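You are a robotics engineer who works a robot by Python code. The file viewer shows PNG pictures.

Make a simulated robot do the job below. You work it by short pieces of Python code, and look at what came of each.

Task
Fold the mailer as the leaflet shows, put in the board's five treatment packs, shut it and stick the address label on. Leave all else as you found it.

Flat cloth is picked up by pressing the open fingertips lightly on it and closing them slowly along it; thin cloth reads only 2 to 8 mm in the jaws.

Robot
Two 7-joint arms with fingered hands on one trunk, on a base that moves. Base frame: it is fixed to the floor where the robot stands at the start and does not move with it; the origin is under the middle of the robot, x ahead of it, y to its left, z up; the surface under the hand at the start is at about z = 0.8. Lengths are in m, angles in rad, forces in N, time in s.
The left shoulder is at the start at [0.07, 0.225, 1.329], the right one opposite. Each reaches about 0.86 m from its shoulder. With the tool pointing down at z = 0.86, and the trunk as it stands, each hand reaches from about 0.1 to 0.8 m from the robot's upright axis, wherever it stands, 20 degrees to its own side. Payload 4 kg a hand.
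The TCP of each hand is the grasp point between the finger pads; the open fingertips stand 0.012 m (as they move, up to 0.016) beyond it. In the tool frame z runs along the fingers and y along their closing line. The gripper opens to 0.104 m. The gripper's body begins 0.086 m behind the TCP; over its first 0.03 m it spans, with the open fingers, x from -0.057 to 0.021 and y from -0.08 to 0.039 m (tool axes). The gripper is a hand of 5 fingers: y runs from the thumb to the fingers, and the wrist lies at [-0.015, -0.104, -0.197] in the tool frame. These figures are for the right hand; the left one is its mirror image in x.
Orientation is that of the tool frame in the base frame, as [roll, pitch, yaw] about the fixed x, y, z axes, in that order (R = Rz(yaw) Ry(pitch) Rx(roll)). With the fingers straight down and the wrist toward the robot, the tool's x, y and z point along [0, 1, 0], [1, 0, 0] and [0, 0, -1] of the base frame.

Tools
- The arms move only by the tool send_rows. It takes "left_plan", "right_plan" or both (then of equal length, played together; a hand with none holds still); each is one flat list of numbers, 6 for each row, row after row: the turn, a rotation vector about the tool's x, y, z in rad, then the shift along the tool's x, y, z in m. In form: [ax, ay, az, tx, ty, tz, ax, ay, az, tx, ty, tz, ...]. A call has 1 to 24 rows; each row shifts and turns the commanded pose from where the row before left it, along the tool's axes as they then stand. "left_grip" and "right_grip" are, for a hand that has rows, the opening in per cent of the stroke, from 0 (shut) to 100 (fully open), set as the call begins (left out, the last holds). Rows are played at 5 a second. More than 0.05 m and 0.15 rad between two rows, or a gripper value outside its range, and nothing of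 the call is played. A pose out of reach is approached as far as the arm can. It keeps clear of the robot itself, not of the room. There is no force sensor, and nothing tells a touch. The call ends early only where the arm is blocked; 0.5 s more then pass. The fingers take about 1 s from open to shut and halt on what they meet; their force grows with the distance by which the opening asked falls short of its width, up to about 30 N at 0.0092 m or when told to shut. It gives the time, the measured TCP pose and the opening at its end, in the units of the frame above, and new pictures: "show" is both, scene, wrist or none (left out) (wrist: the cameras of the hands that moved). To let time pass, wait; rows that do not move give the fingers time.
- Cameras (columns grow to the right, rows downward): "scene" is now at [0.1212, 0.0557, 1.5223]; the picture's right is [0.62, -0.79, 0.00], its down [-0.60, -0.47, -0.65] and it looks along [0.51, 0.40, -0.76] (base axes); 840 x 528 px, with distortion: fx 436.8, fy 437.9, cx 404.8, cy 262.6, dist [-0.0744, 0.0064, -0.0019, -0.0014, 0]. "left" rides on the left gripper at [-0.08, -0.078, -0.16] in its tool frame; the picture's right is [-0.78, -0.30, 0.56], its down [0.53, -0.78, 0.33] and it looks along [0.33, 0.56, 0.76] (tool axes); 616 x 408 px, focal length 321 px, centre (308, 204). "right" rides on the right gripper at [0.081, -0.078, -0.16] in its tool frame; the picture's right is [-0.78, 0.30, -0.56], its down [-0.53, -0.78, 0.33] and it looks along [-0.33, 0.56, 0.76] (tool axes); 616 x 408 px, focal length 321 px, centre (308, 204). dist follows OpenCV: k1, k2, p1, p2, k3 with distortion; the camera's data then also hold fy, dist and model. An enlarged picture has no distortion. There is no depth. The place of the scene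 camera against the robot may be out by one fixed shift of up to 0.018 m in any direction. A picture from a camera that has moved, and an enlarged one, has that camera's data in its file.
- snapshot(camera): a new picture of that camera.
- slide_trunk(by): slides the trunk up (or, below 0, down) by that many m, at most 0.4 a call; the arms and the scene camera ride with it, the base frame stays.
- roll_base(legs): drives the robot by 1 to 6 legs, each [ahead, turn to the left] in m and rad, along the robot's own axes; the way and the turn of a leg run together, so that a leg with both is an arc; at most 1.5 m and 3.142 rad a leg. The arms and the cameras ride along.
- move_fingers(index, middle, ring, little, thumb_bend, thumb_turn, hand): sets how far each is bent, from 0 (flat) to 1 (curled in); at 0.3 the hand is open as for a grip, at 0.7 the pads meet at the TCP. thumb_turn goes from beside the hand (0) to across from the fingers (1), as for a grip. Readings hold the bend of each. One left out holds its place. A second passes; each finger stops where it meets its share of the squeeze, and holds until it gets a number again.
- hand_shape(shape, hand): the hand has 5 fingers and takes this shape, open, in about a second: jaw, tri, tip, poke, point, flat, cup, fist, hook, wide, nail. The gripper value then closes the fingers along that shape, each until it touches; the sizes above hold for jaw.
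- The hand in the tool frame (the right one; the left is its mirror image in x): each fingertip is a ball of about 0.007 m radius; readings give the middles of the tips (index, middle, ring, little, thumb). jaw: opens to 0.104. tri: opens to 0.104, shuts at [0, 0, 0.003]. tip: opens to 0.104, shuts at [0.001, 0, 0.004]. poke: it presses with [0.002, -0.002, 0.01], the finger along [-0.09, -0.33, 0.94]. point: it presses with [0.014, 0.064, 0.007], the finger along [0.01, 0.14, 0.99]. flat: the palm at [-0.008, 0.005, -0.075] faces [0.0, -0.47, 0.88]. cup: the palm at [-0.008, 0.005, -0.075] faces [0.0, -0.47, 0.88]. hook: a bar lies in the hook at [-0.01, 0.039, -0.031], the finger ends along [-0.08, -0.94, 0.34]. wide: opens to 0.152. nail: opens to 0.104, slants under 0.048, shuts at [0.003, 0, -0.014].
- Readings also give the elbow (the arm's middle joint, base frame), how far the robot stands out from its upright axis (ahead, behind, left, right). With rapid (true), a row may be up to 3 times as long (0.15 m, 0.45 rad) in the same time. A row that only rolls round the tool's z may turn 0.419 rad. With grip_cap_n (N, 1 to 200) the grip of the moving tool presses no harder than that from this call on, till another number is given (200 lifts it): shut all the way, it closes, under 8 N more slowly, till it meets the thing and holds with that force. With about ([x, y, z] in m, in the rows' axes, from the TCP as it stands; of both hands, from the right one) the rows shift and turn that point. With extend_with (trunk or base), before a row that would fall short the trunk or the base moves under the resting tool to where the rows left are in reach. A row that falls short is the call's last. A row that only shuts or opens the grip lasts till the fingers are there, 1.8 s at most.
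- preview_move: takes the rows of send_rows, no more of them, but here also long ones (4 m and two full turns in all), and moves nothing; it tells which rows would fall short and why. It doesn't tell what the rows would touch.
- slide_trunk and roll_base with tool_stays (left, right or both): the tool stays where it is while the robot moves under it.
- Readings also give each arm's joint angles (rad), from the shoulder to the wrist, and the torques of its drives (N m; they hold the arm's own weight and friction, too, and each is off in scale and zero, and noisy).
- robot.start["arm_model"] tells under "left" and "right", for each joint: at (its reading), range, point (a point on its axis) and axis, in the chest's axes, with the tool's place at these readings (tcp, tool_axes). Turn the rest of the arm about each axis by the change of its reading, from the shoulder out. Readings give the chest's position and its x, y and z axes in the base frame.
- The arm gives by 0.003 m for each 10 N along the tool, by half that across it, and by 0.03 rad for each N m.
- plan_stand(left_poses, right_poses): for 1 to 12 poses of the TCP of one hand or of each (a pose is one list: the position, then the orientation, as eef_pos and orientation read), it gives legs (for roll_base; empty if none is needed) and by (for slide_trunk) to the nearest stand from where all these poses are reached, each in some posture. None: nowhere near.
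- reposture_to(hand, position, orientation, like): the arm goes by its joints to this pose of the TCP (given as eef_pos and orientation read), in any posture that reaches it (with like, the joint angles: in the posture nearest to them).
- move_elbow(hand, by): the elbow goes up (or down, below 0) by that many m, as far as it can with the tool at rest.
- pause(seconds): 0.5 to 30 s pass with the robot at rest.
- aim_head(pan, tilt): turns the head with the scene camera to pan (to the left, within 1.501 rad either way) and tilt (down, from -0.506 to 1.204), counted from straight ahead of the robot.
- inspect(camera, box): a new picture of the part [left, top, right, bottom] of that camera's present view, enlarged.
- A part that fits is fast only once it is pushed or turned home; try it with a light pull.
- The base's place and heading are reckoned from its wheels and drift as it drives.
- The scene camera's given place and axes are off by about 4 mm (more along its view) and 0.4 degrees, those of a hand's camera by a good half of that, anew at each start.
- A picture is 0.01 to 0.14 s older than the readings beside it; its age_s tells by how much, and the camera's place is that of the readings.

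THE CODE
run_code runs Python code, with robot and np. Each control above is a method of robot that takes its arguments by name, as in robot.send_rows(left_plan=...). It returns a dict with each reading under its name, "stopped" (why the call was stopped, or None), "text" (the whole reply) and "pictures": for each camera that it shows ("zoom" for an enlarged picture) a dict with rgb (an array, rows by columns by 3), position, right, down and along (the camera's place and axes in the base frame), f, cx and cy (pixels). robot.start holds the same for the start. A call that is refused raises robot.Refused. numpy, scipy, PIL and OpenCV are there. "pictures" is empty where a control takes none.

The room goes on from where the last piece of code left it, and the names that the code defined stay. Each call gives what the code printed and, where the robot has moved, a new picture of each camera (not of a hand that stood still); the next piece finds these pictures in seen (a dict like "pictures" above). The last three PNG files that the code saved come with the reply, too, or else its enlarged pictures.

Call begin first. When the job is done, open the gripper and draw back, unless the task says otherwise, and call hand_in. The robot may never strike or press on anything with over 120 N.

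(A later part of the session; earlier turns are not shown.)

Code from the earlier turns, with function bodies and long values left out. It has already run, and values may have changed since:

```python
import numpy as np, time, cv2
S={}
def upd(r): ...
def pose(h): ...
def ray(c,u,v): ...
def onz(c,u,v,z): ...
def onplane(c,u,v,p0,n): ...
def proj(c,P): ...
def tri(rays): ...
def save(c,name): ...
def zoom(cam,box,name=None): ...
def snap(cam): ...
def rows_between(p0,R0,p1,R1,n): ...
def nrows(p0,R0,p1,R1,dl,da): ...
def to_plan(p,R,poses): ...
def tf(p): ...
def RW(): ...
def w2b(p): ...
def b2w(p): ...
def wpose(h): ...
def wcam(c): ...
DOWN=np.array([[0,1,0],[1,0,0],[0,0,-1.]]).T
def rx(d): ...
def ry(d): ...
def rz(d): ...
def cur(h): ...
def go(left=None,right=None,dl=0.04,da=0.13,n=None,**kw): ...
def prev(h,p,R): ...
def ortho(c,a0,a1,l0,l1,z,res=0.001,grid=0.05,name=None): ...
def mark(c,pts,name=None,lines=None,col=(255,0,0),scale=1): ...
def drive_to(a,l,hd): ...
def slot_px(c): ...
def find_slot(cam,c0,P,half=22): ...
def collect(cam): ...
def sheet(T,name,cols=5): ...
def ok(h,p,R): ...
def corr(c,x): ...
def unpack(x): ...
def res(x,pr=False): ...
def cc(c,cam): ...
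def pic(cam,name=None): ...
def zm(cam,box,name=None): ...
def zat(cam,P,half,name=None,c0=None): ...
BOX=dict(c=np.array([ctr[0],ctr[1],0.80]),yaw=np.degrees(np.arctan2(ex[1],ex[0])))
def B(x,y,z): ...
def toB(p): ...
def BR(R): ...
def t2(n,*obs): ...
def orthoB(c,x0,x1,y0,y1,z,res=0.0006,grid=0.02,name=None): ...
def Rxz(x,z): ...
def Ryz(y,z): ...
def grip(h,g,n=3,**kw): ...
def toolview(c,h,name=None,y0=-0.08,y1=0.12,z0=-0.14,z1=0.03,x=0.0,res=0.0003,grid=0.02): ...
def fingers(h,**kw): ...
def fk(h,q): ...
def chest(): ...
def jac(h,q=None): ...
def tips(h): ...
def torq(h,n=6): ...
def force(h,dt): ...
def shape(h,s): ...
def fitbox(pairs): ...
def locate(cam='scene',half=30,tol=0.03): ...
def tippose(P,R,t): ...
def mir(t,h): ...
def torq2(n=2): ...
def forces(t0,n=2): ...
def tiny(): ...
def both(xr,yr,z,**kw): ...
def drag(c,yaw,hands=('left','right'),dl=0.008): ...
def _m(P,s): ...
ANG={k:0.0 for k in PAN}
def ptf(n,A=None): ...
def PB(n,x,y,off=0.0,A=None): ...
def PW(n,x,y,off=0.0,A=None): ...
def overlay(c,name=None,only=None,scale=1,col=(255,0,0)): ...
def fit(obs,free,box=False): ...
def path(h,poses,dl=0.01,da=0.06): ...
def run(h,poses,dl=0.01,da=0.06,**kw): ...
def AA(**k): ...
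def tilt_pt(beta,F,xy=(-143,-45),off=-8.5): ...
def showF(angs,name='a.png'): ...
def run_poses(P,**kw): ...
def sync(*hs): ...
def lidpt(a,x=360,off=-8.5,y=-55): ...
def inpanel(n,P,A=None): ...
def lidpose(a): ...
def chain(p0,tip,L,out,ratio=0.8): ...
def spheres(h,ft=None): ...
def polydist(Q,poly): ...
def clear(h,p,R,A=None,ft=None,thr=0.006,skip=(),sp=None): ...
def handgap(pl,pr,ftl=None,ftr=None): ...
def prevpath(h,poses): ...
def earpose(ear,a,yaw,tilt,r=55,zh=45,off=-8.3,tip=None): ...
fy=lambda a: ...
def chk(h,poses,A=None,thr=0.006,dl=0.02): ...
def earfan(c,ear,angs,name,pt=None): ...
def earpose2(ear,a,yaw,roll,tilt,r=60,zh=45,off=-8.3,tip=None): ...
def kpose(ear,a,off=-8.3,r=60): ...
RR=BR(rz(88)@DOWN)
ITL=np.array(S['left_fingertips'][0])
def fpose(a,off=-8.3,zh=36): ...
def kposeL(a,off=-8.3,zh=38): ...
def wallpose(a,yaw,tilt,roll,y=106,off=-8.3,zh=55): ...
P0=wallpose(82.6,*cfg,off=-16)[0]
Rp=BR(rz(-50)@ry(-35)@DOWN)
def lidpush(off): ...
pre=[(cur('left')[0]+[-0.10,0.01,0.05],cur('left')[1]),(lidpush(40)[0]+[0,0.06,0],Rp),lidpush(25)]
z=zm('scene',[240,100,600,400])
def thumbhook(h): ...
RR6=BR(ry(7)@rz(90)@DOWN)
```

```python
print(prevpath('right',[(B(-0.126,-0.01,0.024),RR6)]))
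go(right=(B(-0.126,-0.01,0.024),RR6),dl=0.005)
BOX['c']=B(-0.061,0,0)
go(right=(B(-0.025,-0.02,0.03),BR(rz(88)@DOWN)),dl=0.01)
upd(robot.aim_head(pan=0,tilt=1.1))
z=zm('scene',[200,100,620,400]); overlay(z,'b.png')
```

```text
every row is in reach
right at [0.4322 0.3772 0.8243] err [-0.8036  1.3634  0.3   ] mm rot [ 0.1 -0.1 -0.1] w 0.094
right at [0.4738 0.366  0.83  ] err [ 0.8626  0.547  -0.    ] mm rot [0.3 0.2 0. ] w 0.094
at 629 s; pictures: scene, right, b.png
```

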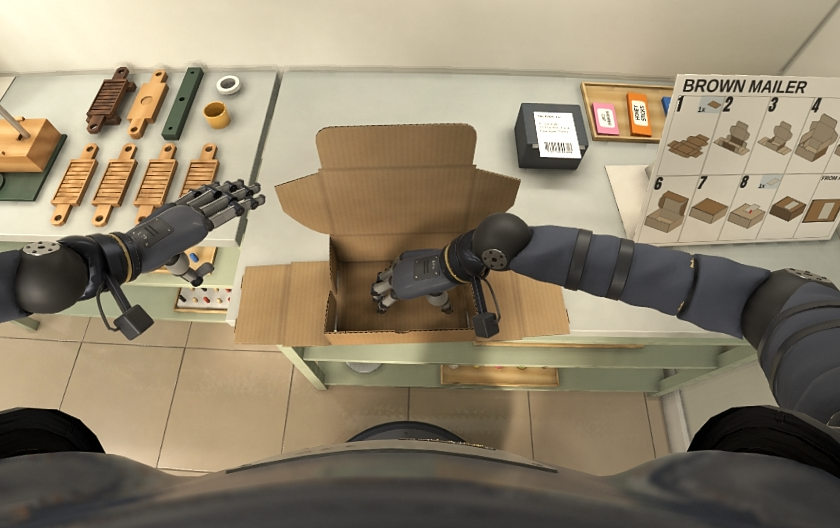

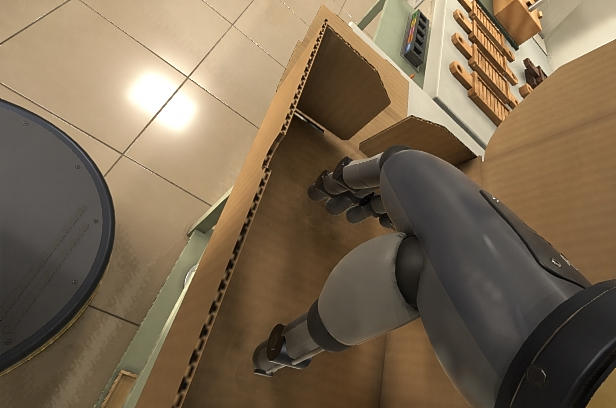

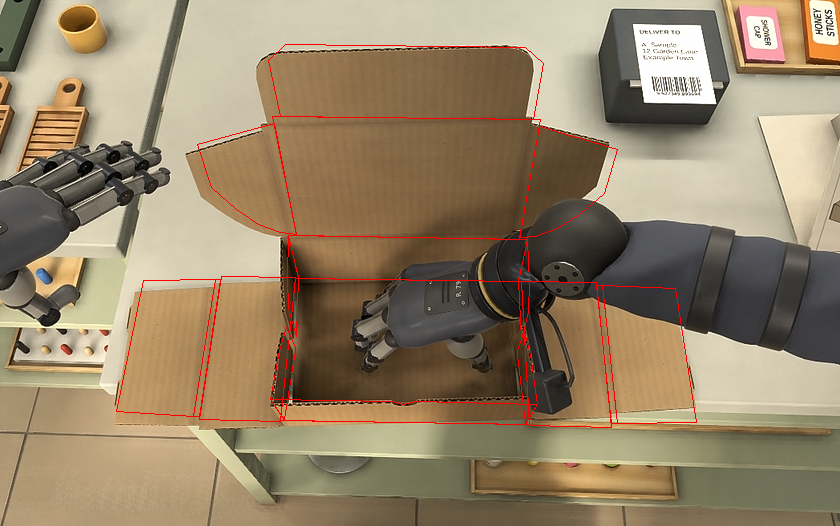

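```python
fit([(z,'Il',(-71,278),(116,426)),(z,'Il',(71,278),(134,291)),(z,'Ir',(-71,-278),(694,406)),(z,'Lid',(303,107),(264,120)),(z,'Lid',(303,-107),(533,118)),(z,'K',(153.5,115),(281,238)),(z,'Dl',(272,175),(186,154)),(z,'Dr',(272,-175),(610,144)),(z,'T',(375,0),(396,48)),(z,'F',(-154,115),(272,406)),(z,'F',(-154,11),(391,402))],['K','Lid','T','F'],box=True)
RR=BR(rz(88)@DOWN)
go(right=(B(-0.008,0.005,0.024),RR),dl=0.01); t0=torq2(); go(right=(B(-0.008,0.005,0.004),RR),dl=0.005); print(forces(t0))
TNL=np.array(S['left_fingertips'][4]); print(S['left_fingertips'])
def sidelift(s,a,x=-66,y=185,off=-8.7,yaw=30,tip=None):
    n='Ol' if s>0 else 'Or'; A=AA(**{n:a})
    return tippose(PW(n,x,s*y,off,A),BR(rx(s*a*0.3)@rz(-s*yaw)@ry(-22)@DOWN),tip),A
for a in (0,15,30,45,60):
    P,A=sidelift(1,a,tip=TNL,yaw=10); print(a,clear('left',*P,A),handgap(P,cur('right')),P[0]+P[1]@[0.015,-0.104,-0.197])
```

```text
{'K': np.float64(84.0), 'Lid': np.float64(-0.7), 'T': np.float64(1.8), 'F': np.float64(85.5)} {'c': array([0.4991, 0.3875, 0.8   ]), 'yaw': np.float64(2.2076568471238898)} res [1.9 2.2 1.6 3.2 1.6 0.6 1.  1.9 0.8 0.6 1.3]
right at [0.4922 0.3928 0.8225] err [ 1.2957  0.5843 -1.5   ] mm rot [0.1 0.3 0.1] w 0.094
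right at [0.4934 0.3944 0.8129] err [2.5061 2.167  8.9   ] mm rot [ 1.2 -0.3 -0.2] w 0.092
{'left': array([ 0.1, -0. , -0.3]), 'right': array([-1.1, -1.8, 18.2])}
[[-0.0118, 0.0959, -0.0253], [0.0101, 0.1062, -0.0186], [0.0331, 0.0983, -0.0243], [0.053, 0.0766, -0.0359], [-0.002, -0.0248, -0.0145]]
0 {'Ol:thT': 0, 'Ol:th3': 1} (80, 'idx2', 'mid1') [0.2879 0.6059 0.9318]
15 {'Ol:thT': 0, 'Ol:th3': 0, 'Ol:th2': 6} (78, 'idxT', 'ring1') [0.2883 0.5949 0.9522]
30 {'Ol:th3': 0, 'Ol:thT': 0, 'Ol:th2': 5} (74, 'idxT', 'ring1') [0.2889 0.5791 0.971 ]
45 {'Ol:th3': 0, 'Ol:thT': 0, 'Ol:th2': 4} (68, 'idxT', 'ring1') [0.2897 0.5589 0.9872]
60 {'Ol:th3': -1, 'Il:litT': 0, 'Ol:thT': 0, 'Il:lit3': 1, 'Ol:th2': 4, 'Il:lit2': 4, 'Il:palm': 6} (60, 'idxT', 'ring1') [0.2906 0.5351 0.9997]
at 633 s; pictures: scene, right
```

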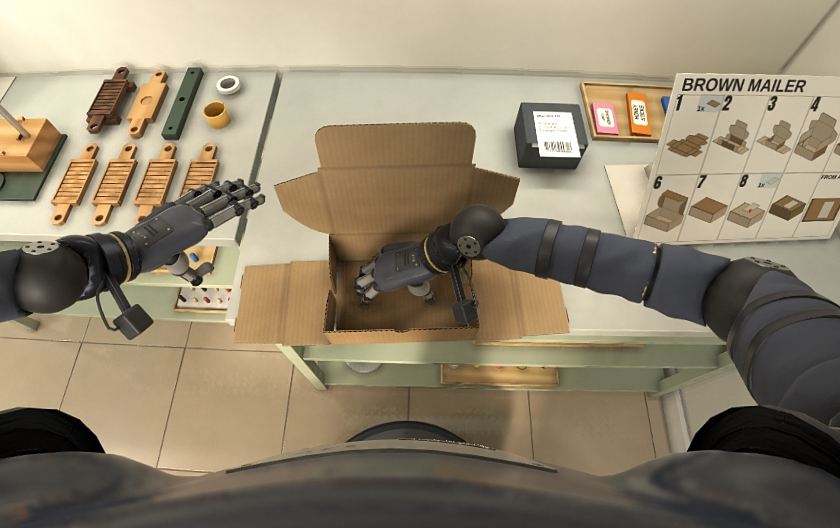

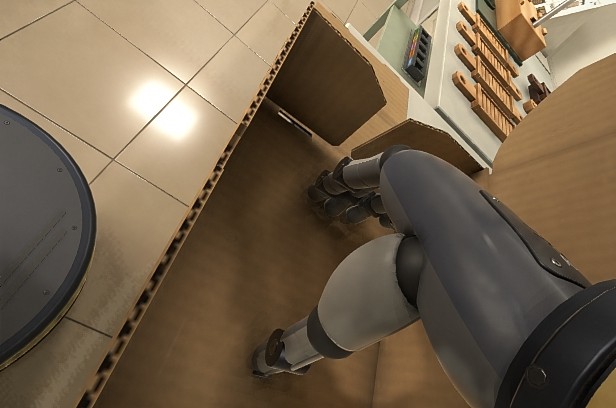

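```python
P0=sidelift(1,0,x=-100,off=-13,tip=TNL,yaw=10)[0]
pre=[(P0[0]+[0,0,0.08],P0[1]),P0,sidelift(1,0,off=-13,tip=TNL,yaw=10)[0]]
sweep=[sidelift(1,a,tip=TNL,yaw=10)[0] for a in range(0,51,5)]
m=chk('left',pre); t=prevpath('left',pre+sweep); print(t); assert m>2 and t.startswith('every')
run('left',pre,dl=0.015,da=0.12); print(b2w(S['left_elbow']))
run('left',sweep,dl=0.008); print(forces(t0))
ANG['Ol']=48
z=zm('scene',[200,160,480,380]); overlay(z,'b.png')
```

```text
clear left {'Ol:thT': 5, 'Ol:th3': 5} | every row is in reach
every row is in reach
left at [0.454  0.5684 0.7852] err [-0.5183  0.4046  1.3539] mm rot [-0.  -0.5 -0.2] w 0.1058
[0.3094 0.8399 1.1309]
left at [0.4545 0.5516 0.8416] err [-0.6061 -0.4721  0.0305] mm rot [ 0.  -0.5 -0.1] w 0.1065
{'left': array([  6.4,  -2.1, -11.7]), 'right': array([ 0.3,  2.9, 16.8])}
at 641 s; pictures: scene, right, left, b.png
```

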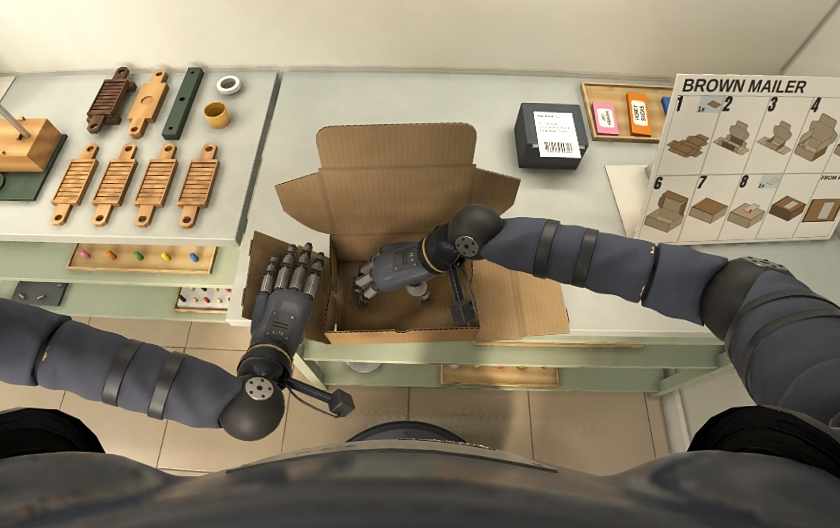

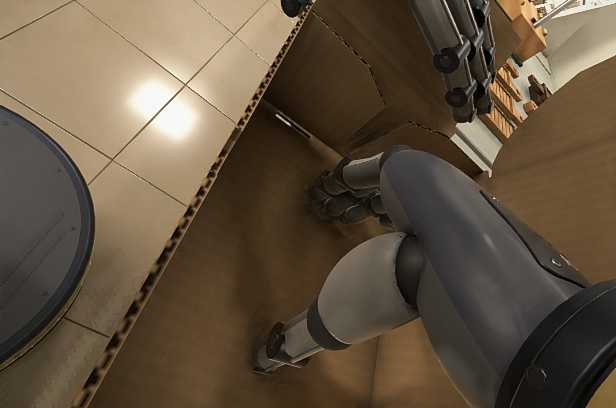

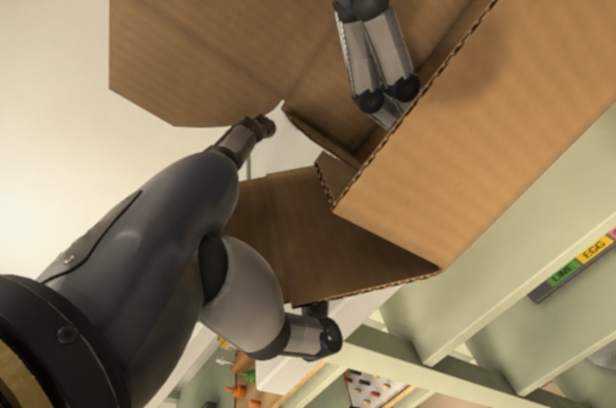

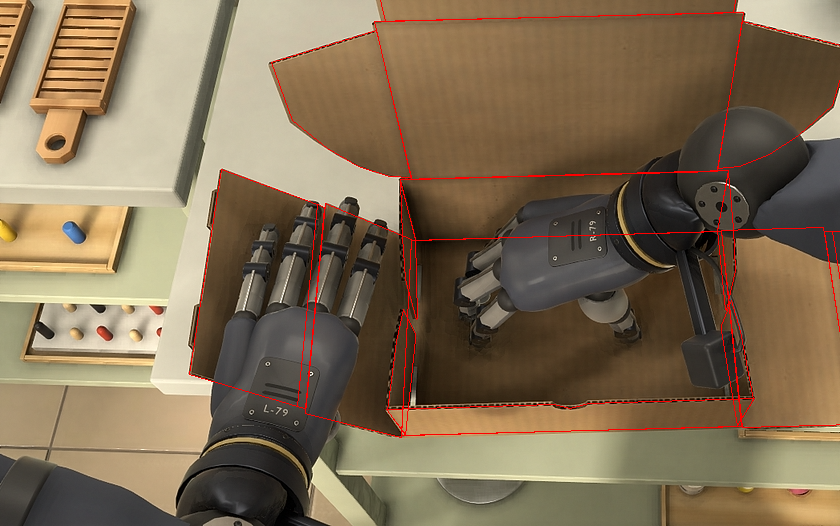

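```python
upd(robot.pause(seconds=12))
ex_=rz(BOX['yaw'])@np.array([1,0,0.]); side=rz(BOX['yaw'])@np.array([0,1,0.])
run('left',[sidelift(1,a,tip=TNL,yaw=10)[0] for a in (45,40,35,31)],dl=0.008,verbose=False)
p,R=cur('left')
run('left',[(p-ex_*0.028,R),(p-ex_*0.028+[0,0,0.07],R),(p+ex_*0.02+side*0.16+[0,0,0.12],BR(rz(-50)@ry(-10)@DOWN))],dl=0.02,da=0.1)
fingers('left',thumb_bend=0.0,thumb_turn=0.0); upd(robot.pause(seconds=1))
fingers('left',index=0.18,middle=0.22,ring=0.16,little=0.0); upd(robot.pause(seconds=1.5)); print(S['left_fingertips'])
ANG['Ol']=35
z=zm('scene',[200,160,480,380]); overlay(z,'b.png')
```

```text
left at [0.4673 0.7243 0.9447] err [-1.2062 -0.0759  1.486 ] mm rot [ 0.  -0.4  0. ] w 0.1057
[[-0.0087, 0.0763, -0.0057], [0.0114, 0.0736, 0.001], [0.0298, 0.0786, -0.0081], [0.053, 0.0766, -0.0359], [-0.1065, -0.0471, -0.0899]]
at 665 s; pictures: scene, right, left, b.png
```

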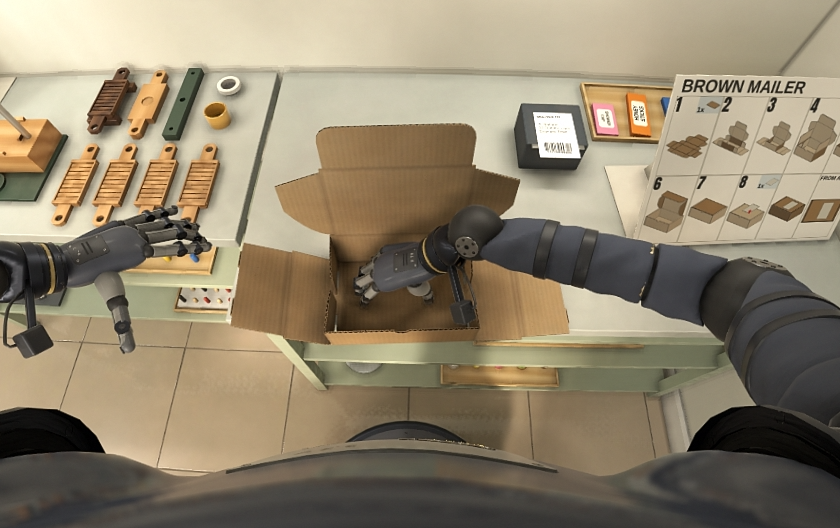

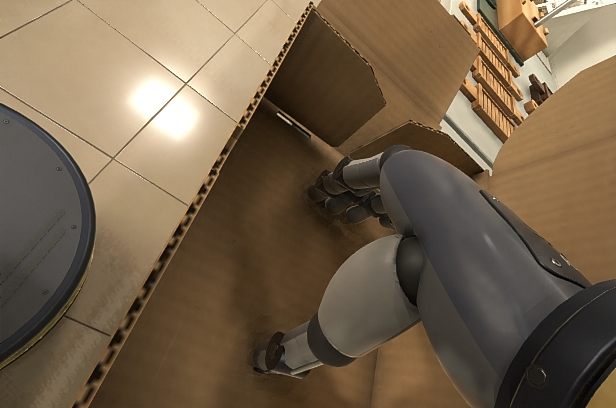

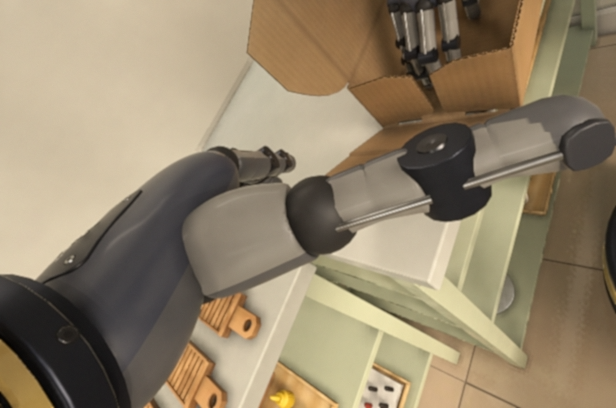

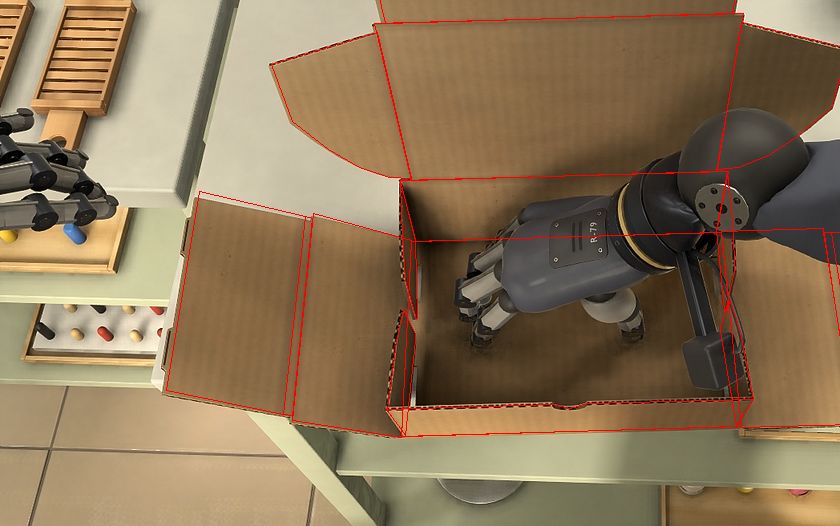

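```python
ANG['Ol']=32
fingers('left',index=0.12,middle=0.14,ring=0.10,little=0.0); upd(robot.pause(seconds=1)); print(S['left_fingertips'])
MTL=np.array(S['left_fingertips'][1])
def sidepush(s,a,y,off=-8.3,tilt=28,x=0,tip=None,yaw=90):
    n=('I' if y>200 else 'O')+('l' if s>0 else 'r'); A=AA(**{'O'+n[1]:a})
    return tippose(PW(n,x,s*y,off,A),BR(rz(-s*yaw)@ry(-tilt)@DOWN),tip),A
for a,y in [(32,262),(50,262),(72,262),(55,185),(75,185),(91,185)]:
    P,A=sidepush(1,a,y,tip=MTL,yaw=85); print(a,clear('left',*P,A),handgap(P,cur('right')),(P[0]+P[1]@[0.015,-0.104,-0.197]).round(3))
P0=sidepush(1,32,262,off=-16,tip=MTL,yaw=85)[0]
pre=[(P0[0]+side*0.05+[0,0,0.06],P0[1]),(P0[0]+side*0.04,P0[1]),P0]
sweep=[sidepush(1,a,262,tip=MTL,yaw=85)[0] for a in range(32,76,4)]
m=chk('left',pre); t=prevpath('left',pre+sweep); print(t); assert m>2 and t.startswith('every')
run('left',pre,dl=0.02,da=0.12); print(b2w(S['left_elbow']))
run('left',sweep,dl=0.012); upd(robot.pause(seconds=3))
ANG['Ol']=68
z=zm('scene',[200,160,480,380]); overlay(z,'b.png')
```

```text
[[-0.0092, 0.0828, -0.0114], [0.0115, 0.0861, -0.003], [0.0306, 0.0864, -0.0129], [0.053, 0.0766, -0.0359], [-0.1065, -0.0471, -0.0899]]
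32 {'Il:ring3': -6, 'Il:mid2': -5, 'Il:idx3': -5, 'Il:mid3': -5, 'Il:ringT': -4, 'Il:idxT': -2, 'Il:idx2': -2, 'Il:midT': 0, 'Il:ring2': 2} (163, 'midT', 'mid1') [0.461 0.889 0.952]
50 {'Il:ringT': -1, 'Il:ring3': 0, 'Il:idx3': 0, 'Il:mid3': 0, 'Il:mid2': 0, 'Il:midT': 0, 'Il:idxT': 0, 'Il:idx2': 3, 'Il:ring2': 6} (146, 'midT', 'mid1') [0.462 0.862 0.988]
72 {'Il:midT': 0, 'Il:mid3': 3, 'Il:idxT': 3, 'Il:ringT': 3, 'Il:idx3': 5} (122, 'midT', 'mid1') [0.464 0.815 1.017]
55 {'Ol:ringT': 0, 'Gl:ringT': 0, 'Ol:midT': 0, 'Ol:mid3': 1, 'Ol:idxT': 1, 'Gl:idx3': 1, 'Gl:ring3': 1, 'Il:ring3': 1, 'Il:idx2': 1, 'Ol:idx3': 1, 'Gl:mid2': 2, 'Il:mid2': 2, 'Il:idx3': 2, 'Gl:idxT': 2, 'Gl:mid3': 2, 'Il:mid3': 2, 'Ol:ring3': 3, 'Ol:mid2': 3, 'Il:ringT': 3, 'Il:ring2': 3, 'Gl:idx2': 3, 'Il:idxT': 6} (81, 'midT', 'mid1') [0.464 0.808 0.933]
75 {'Ol:midT': 0, 'Ol:mid3': 3, 'Ol:idxT': 4, 'Ol:ringT': 4, 'Gl:ringT': 4, 'Gl:mid3': 4, 'Gl:idxT': 5, 'Gl:idx3': 6, 'Ol:idx3': 6} (63, 'midT', 'mid1') [0.465 0.788 0.945]
91 {'Ol:midT': 0, 'Ol:mid3': 4, 'Ol:idxT': 5} (48, 'midT', 'mid1') [0.465 0.77  0.95 ]
clear left {'Il:ring3': 2, 'Il:idx2': 2, 'Il:mid2': 3, 'Il:idx3': 3, 'Il:mid3': 3, 'Il:ringT': 4, 'Il:ring2': 5, 'Il:idxT': 6} | every row is in reach
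every row is in reach
Traceback (most recent call last):
  File "code76", line 13, in <module>
    m=chk('left',pre); t=prevpath('left',pre+sweep); print(t); assert m>2 and t.startswith('every')
                                                                      ^^^^^^^^^^^^^^^^^^^^^^^^^^^^^
AssertionError
at 667 s; pictures: scene
```

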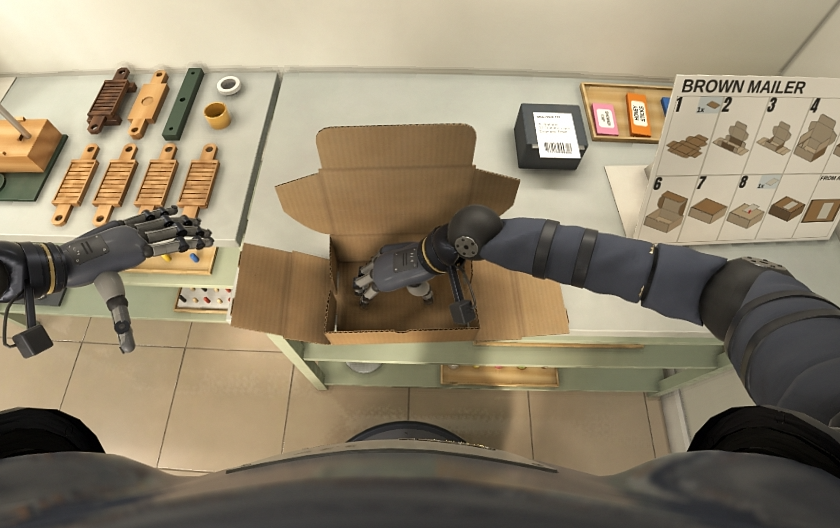

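```python
P0=sidepush(1,32,262,off=-20,tip=MTL,yaw=85)[0]
pre=[(P0[0]+side*0.05+[0,0,0.06],P0[1]),(P0[0]+side*0.04,P0[1]),P0]
m=chk('left',pre); assert m>2
run('left',pre,dl=0.02,da=0.12); print(b2w(S['left_elbow']))
run('left',sweep+[sidepush(1,77,262,tip=MTL,yaw=85)[0]],dl=0.012); upd(robot.pause(seconds=4))
run('left',[sidepush(1,a,262,tip=MTL,yaw=85)[0] for a in (70,62,54,46)],dl=0.015,verbose=False)
ANG['Ol']=55
z=zm('scene',[200,160,480,380]); overlay(z,'b.png')
```

```text
clear left {'Il:idx2': 5, 'Il:idx3': 6, 'Il:ring3': 6} | every row is in reach
left at [0.469  0.7098 0.8166] err [ 0.3557 -0.9383 -0.4121] mm rot [ 0.  -0.2  0.4] w 0.1653
[0.2157 0.8768 1.1351]
left at [0.4699 0.6184 0.8965] err [-2.3315 -0.5215  0.6153] mm rot [-0.  -0.2 -0.2] w 0.1653
at 679 s; pictures: scene, left, b.png
```

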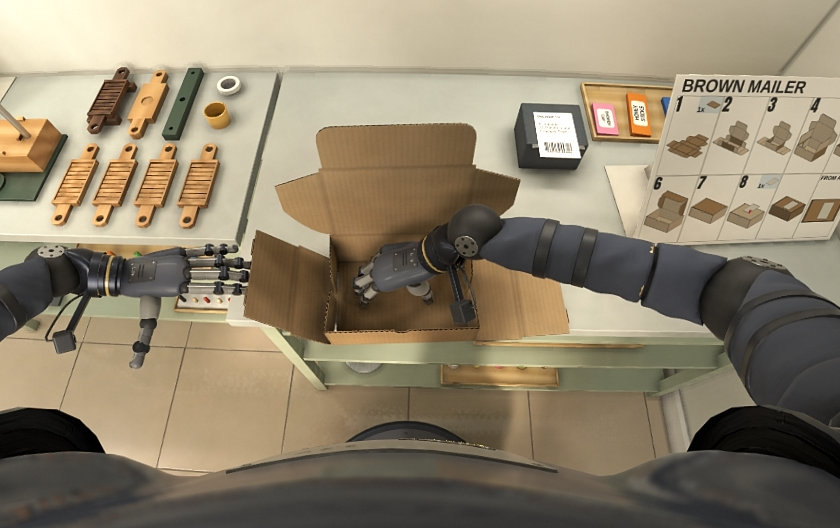

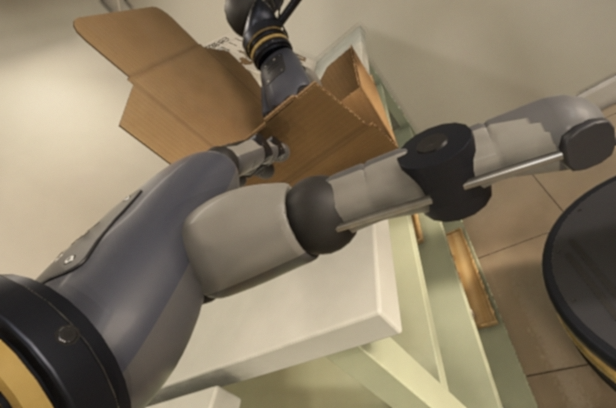

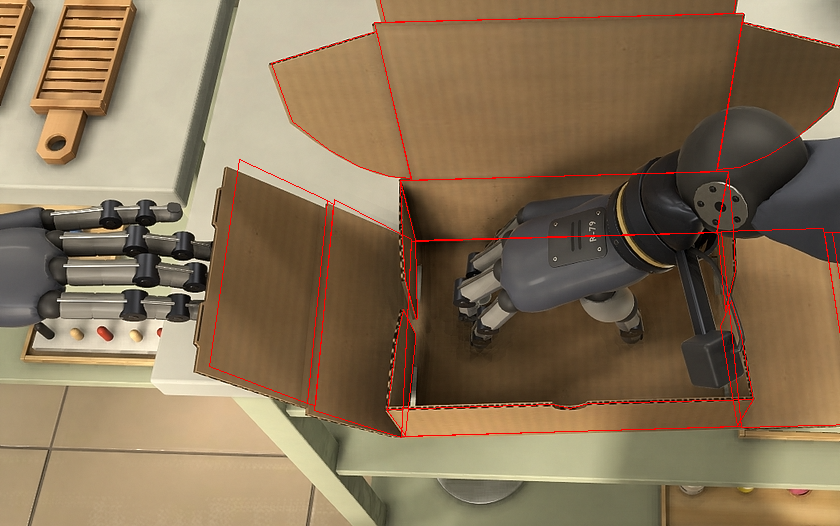

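```python
ANG['Ol']=47; ANG['Gl']=2; ANG['Il']=2
def sp(a,off=-8.3): return sidepush(1,a,184,off=off,tip=MTL,yaw=85,tilt=36-(a-47)*0.25)
pre=[sidepush(1,47,262,off=-20,tip=MTL,yaw=85,tilt=36)[0],sp(47,-16)[0]]
m=chk('left',pre[1:],thr=0.003); sweep=[sp(a)[0] for a in range(47,88,4)]; print(prevpath('left',pre+sweep))
run('left',pre,dl=0.012,da=0.06); print(b2w(S['left_elbow'])); t0=torq2(1)
run('left',sweep,dl=0.006); print(forces(t0,1))
ANG['Ol']=87
z=zm('scene',[250,180,430,360]); overlay(z,'b.png',only=['Ol','Gl','Il','base'])
```

```text
clear left {} | every row is in reach
every row is in reach
left at [0.4723 0.6281 0.7853] err [-0.1918 -0.0691  0.3437] mm rot [-0.1 -0.2 -0.2] w 0.1652
[0.227  0.8358 1.0869]
left at [0.4726 0.5909 0.8268] err [-0.5295 -0.8006  1.2643] mm rot [-0.1 -0.5  0.2] w 0.1653
{'left': array([-1.8,  2.7,  1.6]), 'right': array([ 0.1,  0.7, -0.6])}
at 685 s; pictures: scene, left, b.png
```

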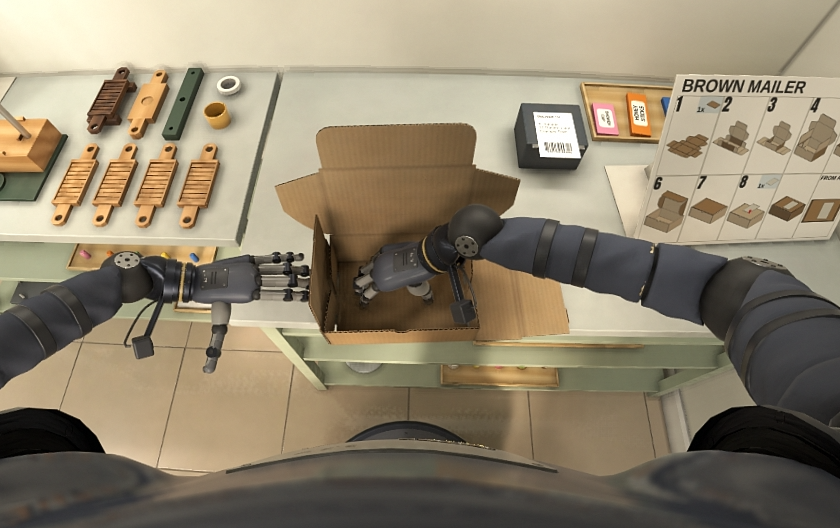

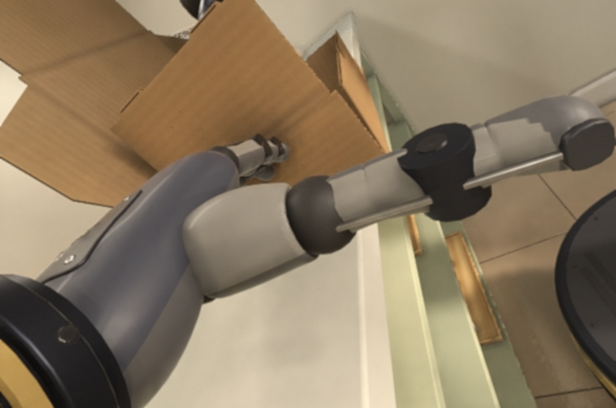

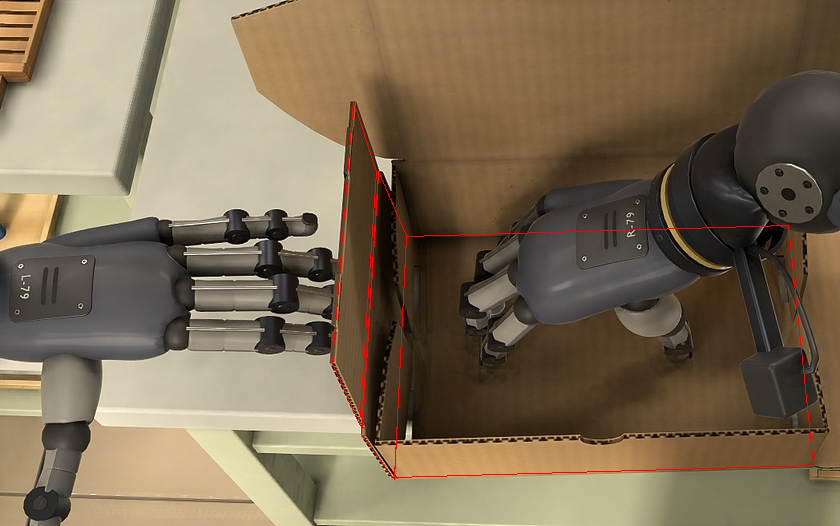

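```python
run('left',[sp(a)[0] for a in (90,92,94)],dl=0.003); print(forces(t0,1))
ANG['Ol']=90
z=zm('scene',[280,200,400,350]); a=np.array(overlay(z,None,only=['Ol','Gl','Il']))
for i in range(3): upd(robot.pause(seconds=30))
run('left',[sp(a_)[0] for a_ in (88,80,72)],dl=0.006,verbose=False)
z=zm('scene',[280,200,400,350]); b=np.array(overlay(z,None,only=['Ol','Gl','Il']))
save(np.hstack([a[:,200:640],b[:,200:640]]),'a.png')
```

```text
left at [0.4738 0.5856 0.8291] err [0.4754 0.6973 0.2788] mm rot [-0.3 -0.7 -0. ] w 0.1652
{'left': array([0.2, 5.9, 0.3]), 'right': array([-0.1,  0.1, -0.7])}
at 779 s; pictures: scene, left, a.png
```

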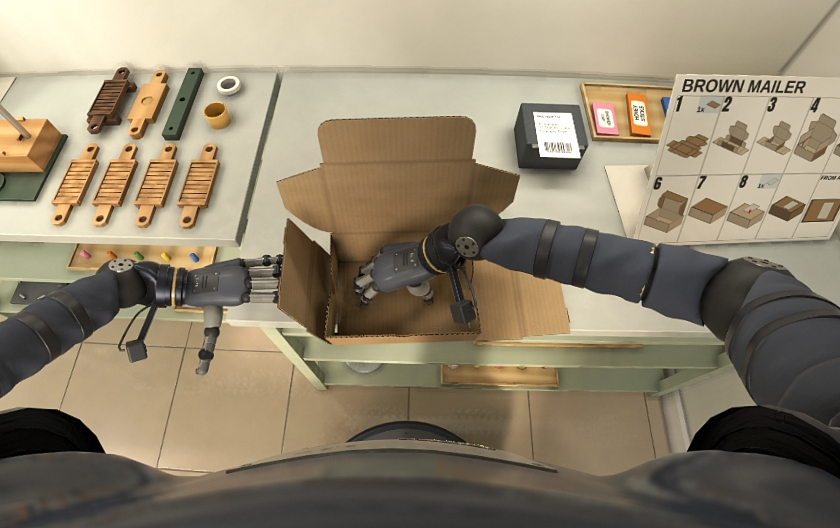

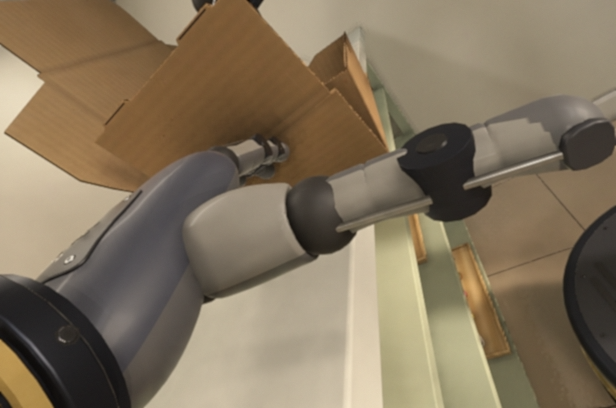

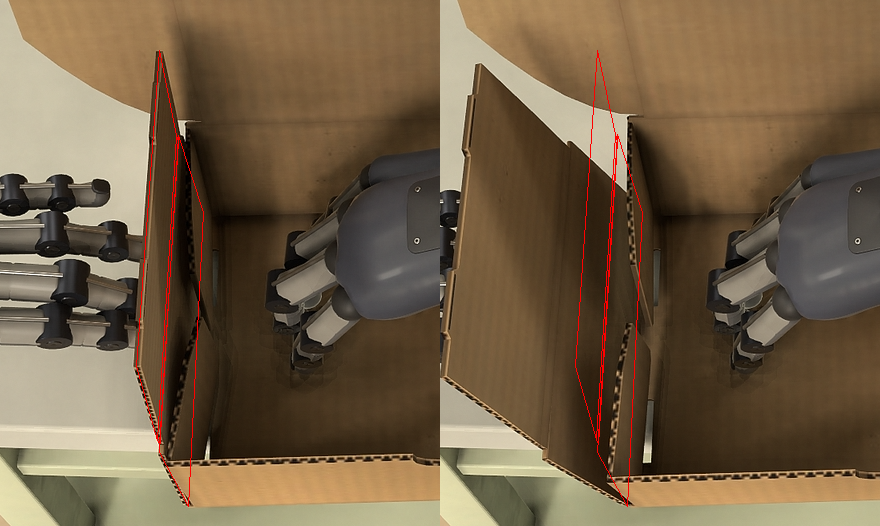

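```python
run('left',[(cur('left')[0]+side*0.09,cur('left')[1]),(cur('left')[0]+side*0.11+[0,0,0.10],BR(rz(-70)@ry(-10)@DOWN))],dl=0.02,da=0.1,verbose=False)
go(right=(B(-0.008,0.005,0.024),RR),verbose=False)
ANG['F']=83.5
R7=BR(ry(7)@rz(78)@DOWN)
for x in (-0.05,-0.055,-0.06): print(x,clear('right',B(x,-0.025,0.024),R7))
go(right=(B(-0.045,-0.025,0.024),R7),dl=0.01,verbose=False)
go(right=(B(-0.068,-0.025,0.024),R7),dl=0.004)
go(right=(B(-0.03,-0.02,0.03),RR),dl=0.01,verbose=False)
rp=[(B(-0.03,-0.02,0.13),RR),(B(-0.04,-0.24,0.15),BR(rz(45)@ry(-10)@DOWN))]
chk('right',rp); run('right',rp,dl=0.03,da=0.12)
ANG['Ol']=69
z=zm('scene',[200,100,620,400]); overlay(z,'b.png')
```

```text
-0.05 {}
-0.055 {'F:th2': 1, 'F:th3': 2, 'F:th1': 3, 'F:thT': 4}
-0.06 {'F:th2': -4, 'F:th3': -3, 'F:th1': -2, 'F:thT': -1}
right at [0.4333 0.3604 0.8226] err [ 1.1679  0.4827 -1.4   ] mm rot [ 0.1  0.  -0. ] w 0.094
clear right {} | every row is in reach
right at [0.4696 0.1445 0.9477] err [ 1.2404 -1.6816 -2.3   ] mm rot [ 0.1 -0.   0.2] w 0.094
at 789 s; pictures: scene, right, left, b.png
```

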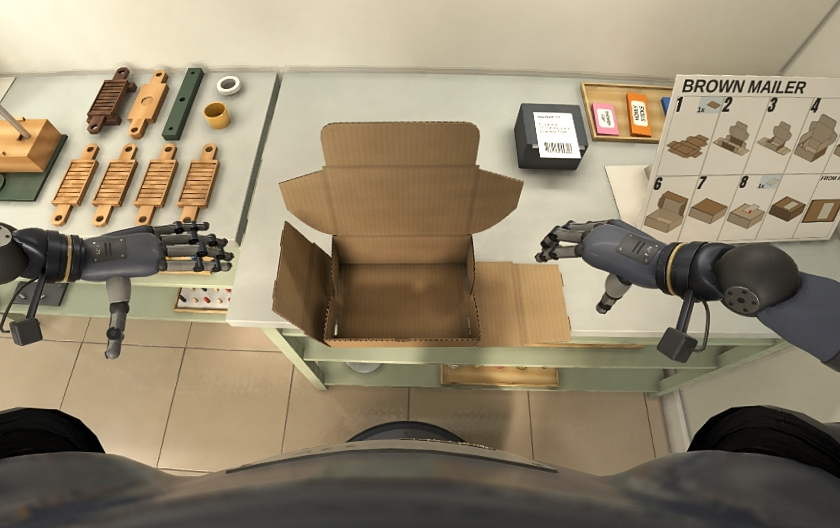

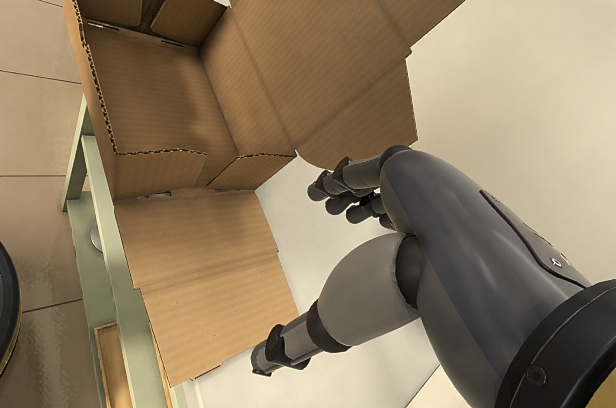

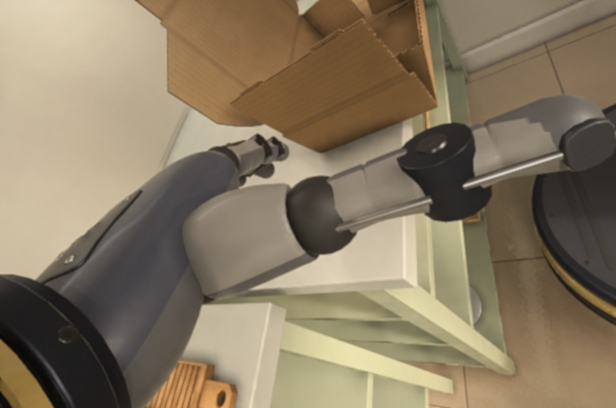

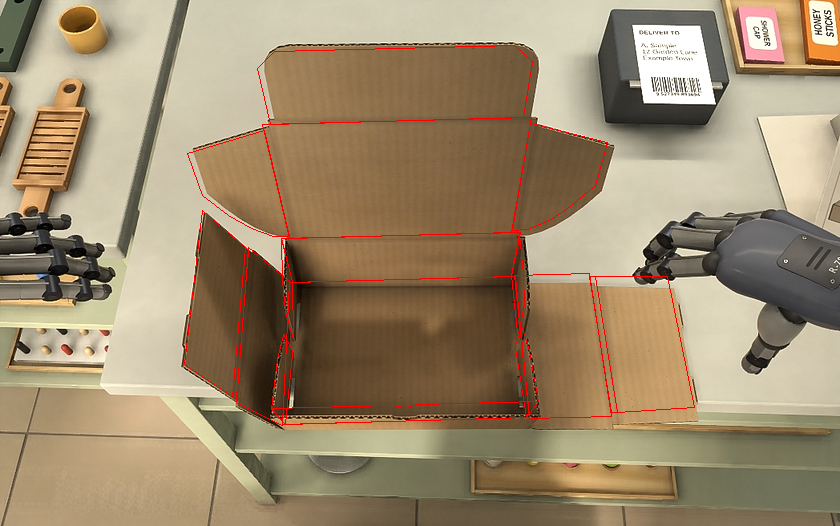

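```python
fit([(z,'Ir',(-71,-278),(697,421)),(z,'Ir',(71,-278),(678,289)),(z,'Or',(-77.5,-197),(613,428)),(z,'Ol',(-77.5,118.5),(281,428)),(z,'Il',(71,278),(203,211)),(z,'Il',(-71,278),(183,366)),(z,'Lid',(303,107),(268,119)),(z,'Lid',(303,-107),(537,119)),(z,'K',(153.5,115),(283,239)),(z,'K',(153.5,-115),(525,236)),(z,'Dl',(272,175),(192,149)),(z,'Dr',(272,-175),(614,147)),(z,'T',(375,0),(402,45)),(z,'F',(-154,115),(272,416)),(z,'F',(-154,-115),(539,416))],['K','Lid','T','F','Ol'],box=True)
ex_=rz(BOX['yaw'])@np.array([1,0,0.]); side=rz(BOX['yaw'])@np.array([0,1,0.])
shape('left','jaw'); grip('left',62,6); print(S['left_fingertips'])
RL=BR(rz(-80)@DOWN)
lp=[(cur('left')[0]+[0,0,0.12],BR(rz(-70)@DOWN)),(B(-0.02,0.25,0.22),RL),(B(-0.012,0.02,0.22),RL),(B(-0.008,0.0,0.025),RL)]
m=chk('left',lp); assert m>3
TNR=thumbhook('right')
run('left',lp,dl=0.03,da=0.12); t0=torq2(); go(left=(B(-0.008,0.0,0.004),RL),dl=0.005); print(forces(t0), b2w(S['left_elbow']))
TNR=np.array(S['right_fingertips'][4]); print(S['right_fingertips'])
print('table edge gap', PW('Or',-59,-185)[0]-0.450)
tiny()
```

```text
{'K': np.float64(81.4), 'Lid': np.float64(0.2), 'T': np.float64(1.3), 'F': np.float64(80.7), 'Ol': np.float64(68.1)} {'c': array([0.4933, 0.3856, 0.8   ]), 'yaw': np.float64(0.6300165416070789)} res [0.1 4.8 0.1 0.7 1.4 1.1 1.4 0.1 2.9 1.3 1.7 0.1 0.3 1.5 0.5]
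[[-0.0061, 0.0393, 0.0041], [0.0115, 0.0387, 0.0037], [0.0286, 0.0401, 0.0004], [0.0426, 0.0423, -0.0119], [-0.0007, -0.0405, 0.0032]]
clear left {} | every row is in reach
[[0.011, 0.0953, -0.0228], [-0.011, 0.0738, -0.0074], [-0.0302, 0.0649, -0.0116], [-0.0466, 0.0531, -0.0264], [0.0008, -0.0241, -0.0146]]
left at [0.4842 0.3858 0.8266] err [-1.1258  0.2998  1.6   ] mm rot [ 0.2 -0.1  0.1] w 0.0638
left at [0.4855 0.385  0.8146] err [ 0.1828 -0.4924 10.6   ] mm rot [-0.2 -0.5  0.1] w 0.0622
{'left': array([-1.2,  1.9, 20.3]), 'right': array([ 2.1,  1.1, -2.7])} [0.3008 0.7416 1.0431]
[[0.0117, 0.0959, -0.0242], [-0.0106, 0.1059, -0.0183], [-0.0332, 0.0972, -0.0243], [-0.0525, 0.0764, -0.0368], [0.0022, -0.0234, -0.0153]]
table edge gap -0.013662977427373879
at 807 s; pictures: scene, right, left, t.png
```

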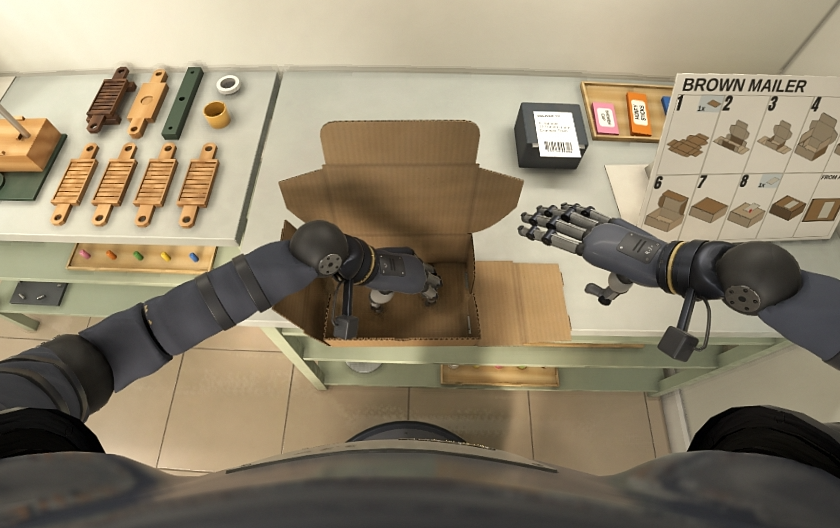

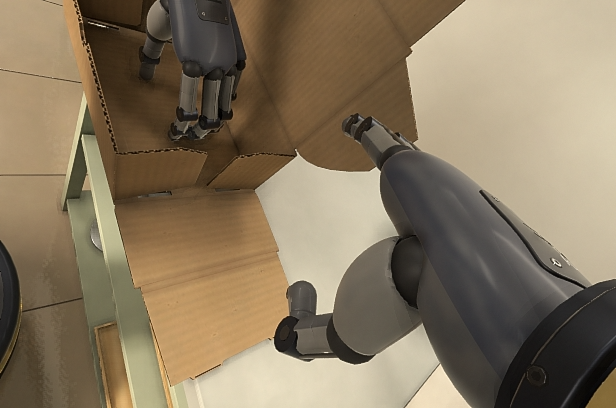

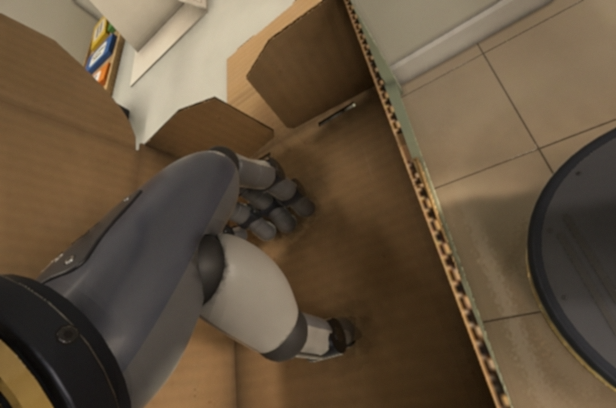

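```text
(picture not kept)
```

```python
P0=sidelift(-1,0,x=-100,off=-13,tip=TNR,yaw=10)[0]
pre=[(P0[0]+[0,0,0.07],P0[1]),P0,sidelift(-1,0,off=-13,tip=TNR,yaw=10)[0]]
sweep=[sidelift(-1,a,tip=TNR,yaw=10)[0] for a in range(0,53,4)]
m=chk('right',pre); t=prevpath('right',pre+sweep); print(t,handgap(cur('left'),sweep[-1])); assert m>2 and t.startswith('every')
run('right',pre,dl=0.015,da=0.12); print(b2w(S['right_elbow']))
run('right',sweep,dl=0.008)
ANG['Or']=50
z=zm('scene',[380,180,640,380]); overlay(z,'b.png',only=['Or','Gr','Ir','base'])
upd(robot.pause(seconds=15))
```

```text
clear right {'Or:thT': 5, 'Or:th3': 5} | every row is in reach
right hand would fall short: row 12, 13, 14, 15, 16, 17 (row 12: the arm would meet the robot's body; short by 0.006 m and 0.035 rad; another posture of the arm reaches the last pose; with extend_with the robot looks for a place from which the rows are in reach) (75, 'mid1', 'idxT')
Traceback (most recent call last):
  File "code82", line 5, in <module>
    m=chk('right',pre); t=prevpath('right',pre+sweep); print(t,handgap(cur('left'),sweep[-1])); assert m>2 and t.startswith('every')
                                                                                                       ^^^^^^^^^^^^^^^^^^^^^^^^^^^^^
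AssertionError
at 807 s; pictures: scene
```

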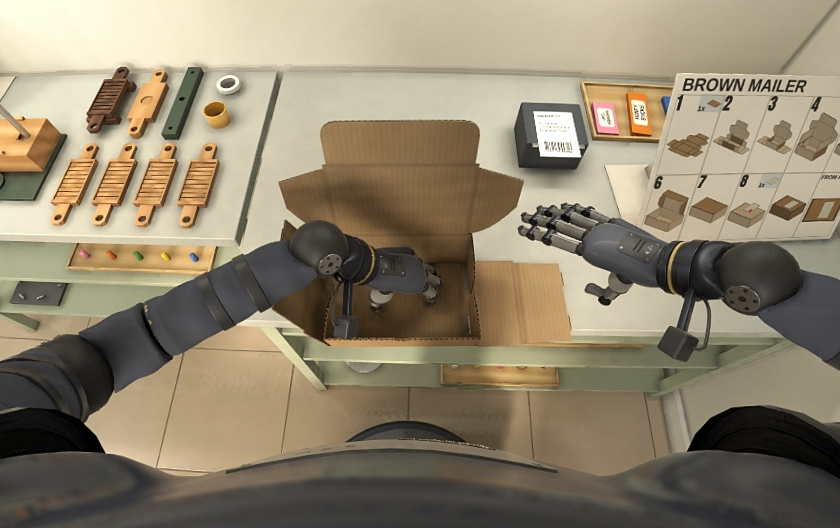

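```python
def sidelift2(a,yaw,tilt,rollk,x=-66,off=-8.7,y=186):
    A=AA(Or=a); return tippose(PW('Or',x,-y,off,A),BR(rx(-a*rollk)@rz(yaw)@ry(-tilt)@DOWN),TNR),A
for yaw,tilt,rk in [(16,22,0.3),(20,24,0.25),(12,18,0.25),(22,20,0.3)]:
    sw=[sidelift2(a,yaw,tilt,rk) for a in range(0,49,4)]
    w={}
    for P,A in sw:
        for k,v in clear('right',*P,A,thr=0.003).items():
            if 'th' not in k: w[k]=min(w.get(k,9),v)
    P0=sidelift2(0,yaw,tilt,rk,x=-100,off=-13)[0]; back=sidelift2(32,yaw,tilt,rk,x=-95)[0]
    print(yaw,tilt,rk,w,prevpath('right',[(P0[0]+[0,0,0.07],P0[1]),P0]+[s[0] for s in sw]+[back,(back[0]+[0,-0.03,0.06],back[1])])[:130])
```

```text
16 22 0.3 {'KEr:idxT': 3} right hand would fall short: row 14, 15 (row 14: the arm would meet the robot's body; short by 0.005 m and 0.017 rad; another post
20 24 0.25 {} every row is in reach
12 18 0.25 {} right hand would fall short: row 11, 12, 13, 14, 15, 16 (row 11: the arm would meet the robot's body; short by 0.007 m and 0.017 r
22 20 0.3 {'KEr:idxT': -6, 'KEr:idx3': -2} every row is in reach
at 807 s; pictures: scene
```

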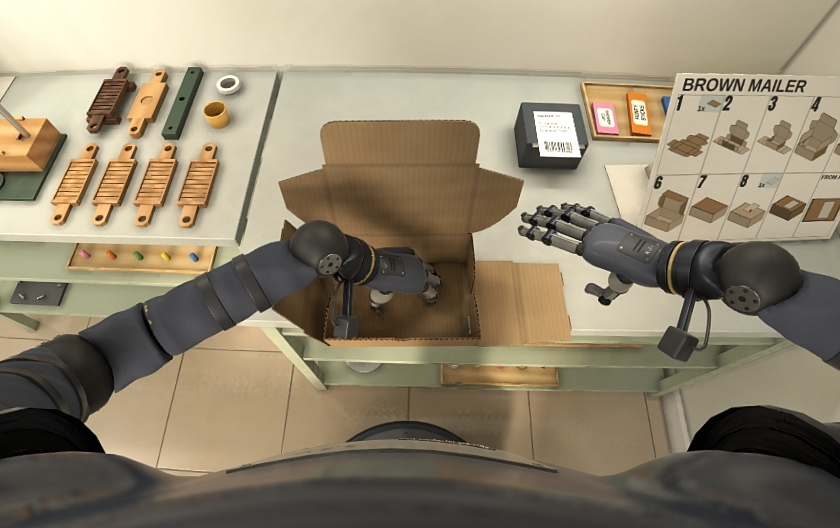

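```python
cf=(20,24,0.25)
P0=sidelift2(0,*cf,x=-100,off=-13)[0]
pre=[(P0[0]+[0,0,0.07],P0[1]),P0,sidelift2(0,*cf,off=-13)[0]]
assert chk('right',pre)>2
run('right',pre,dl=0.015,da=0.12); print(b2w(S['right_elbow']))
run('right',[sidelift2(a,*cf)[0] for a in range(0,49,4)],dl=0.008)
ANG['Or']=46
z=zm('scene',[380,180,640,380]); overlay(z,'a.png',only=['Or','Gr','Ir','base'])
upd(robot.pause(seconds=20))
back=sidelift2(31,*cf,x=-95)[0]
run('right',[sidelift2(a,*cf)[0] for a in (44,40,35,31)]+[back,(back[0]+[0,-0.02,0.07],back[1]),(back[0]+ex_*0.04-side*0.15+[0,0,0.12],BR(rz(45)@ry(-10)@DOWN))],dl=0.012,da=0.08); print(b2w(S['right_elbow']))
ANG['Or']=32
z=zm('scene',[380,180,640,380]); overlay(z,'b.png',only=['Or','Gr','Ir','base'])
```

```text
clear right {'Or:thT': 5, 'Or:th3': 6} | every row is in reach
right at [0.4586 0.2072 0.7818] err [ 2.641   0.6118 -1.7404] mm rot [-0.3  0.   0.3] w 0.1056
[0.0143 0.0762 1.0368]
right at [0.4582 0.2205 0.8373] err [ 2.4125 -0.84   -2.1459] mm rot [ 0.1 -0.4  0.2] w 0.107
right at [0.4699 0.0608 0.9411] err [ 1.3392 -0.3755 -1.7947] mm rot [-0.1 -0.1 -0.3] w 0.1056
[ 0.0789 -0.0843  1.108 ]
at 841 s; pictures: scene, right, left, a.png, b.png
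```

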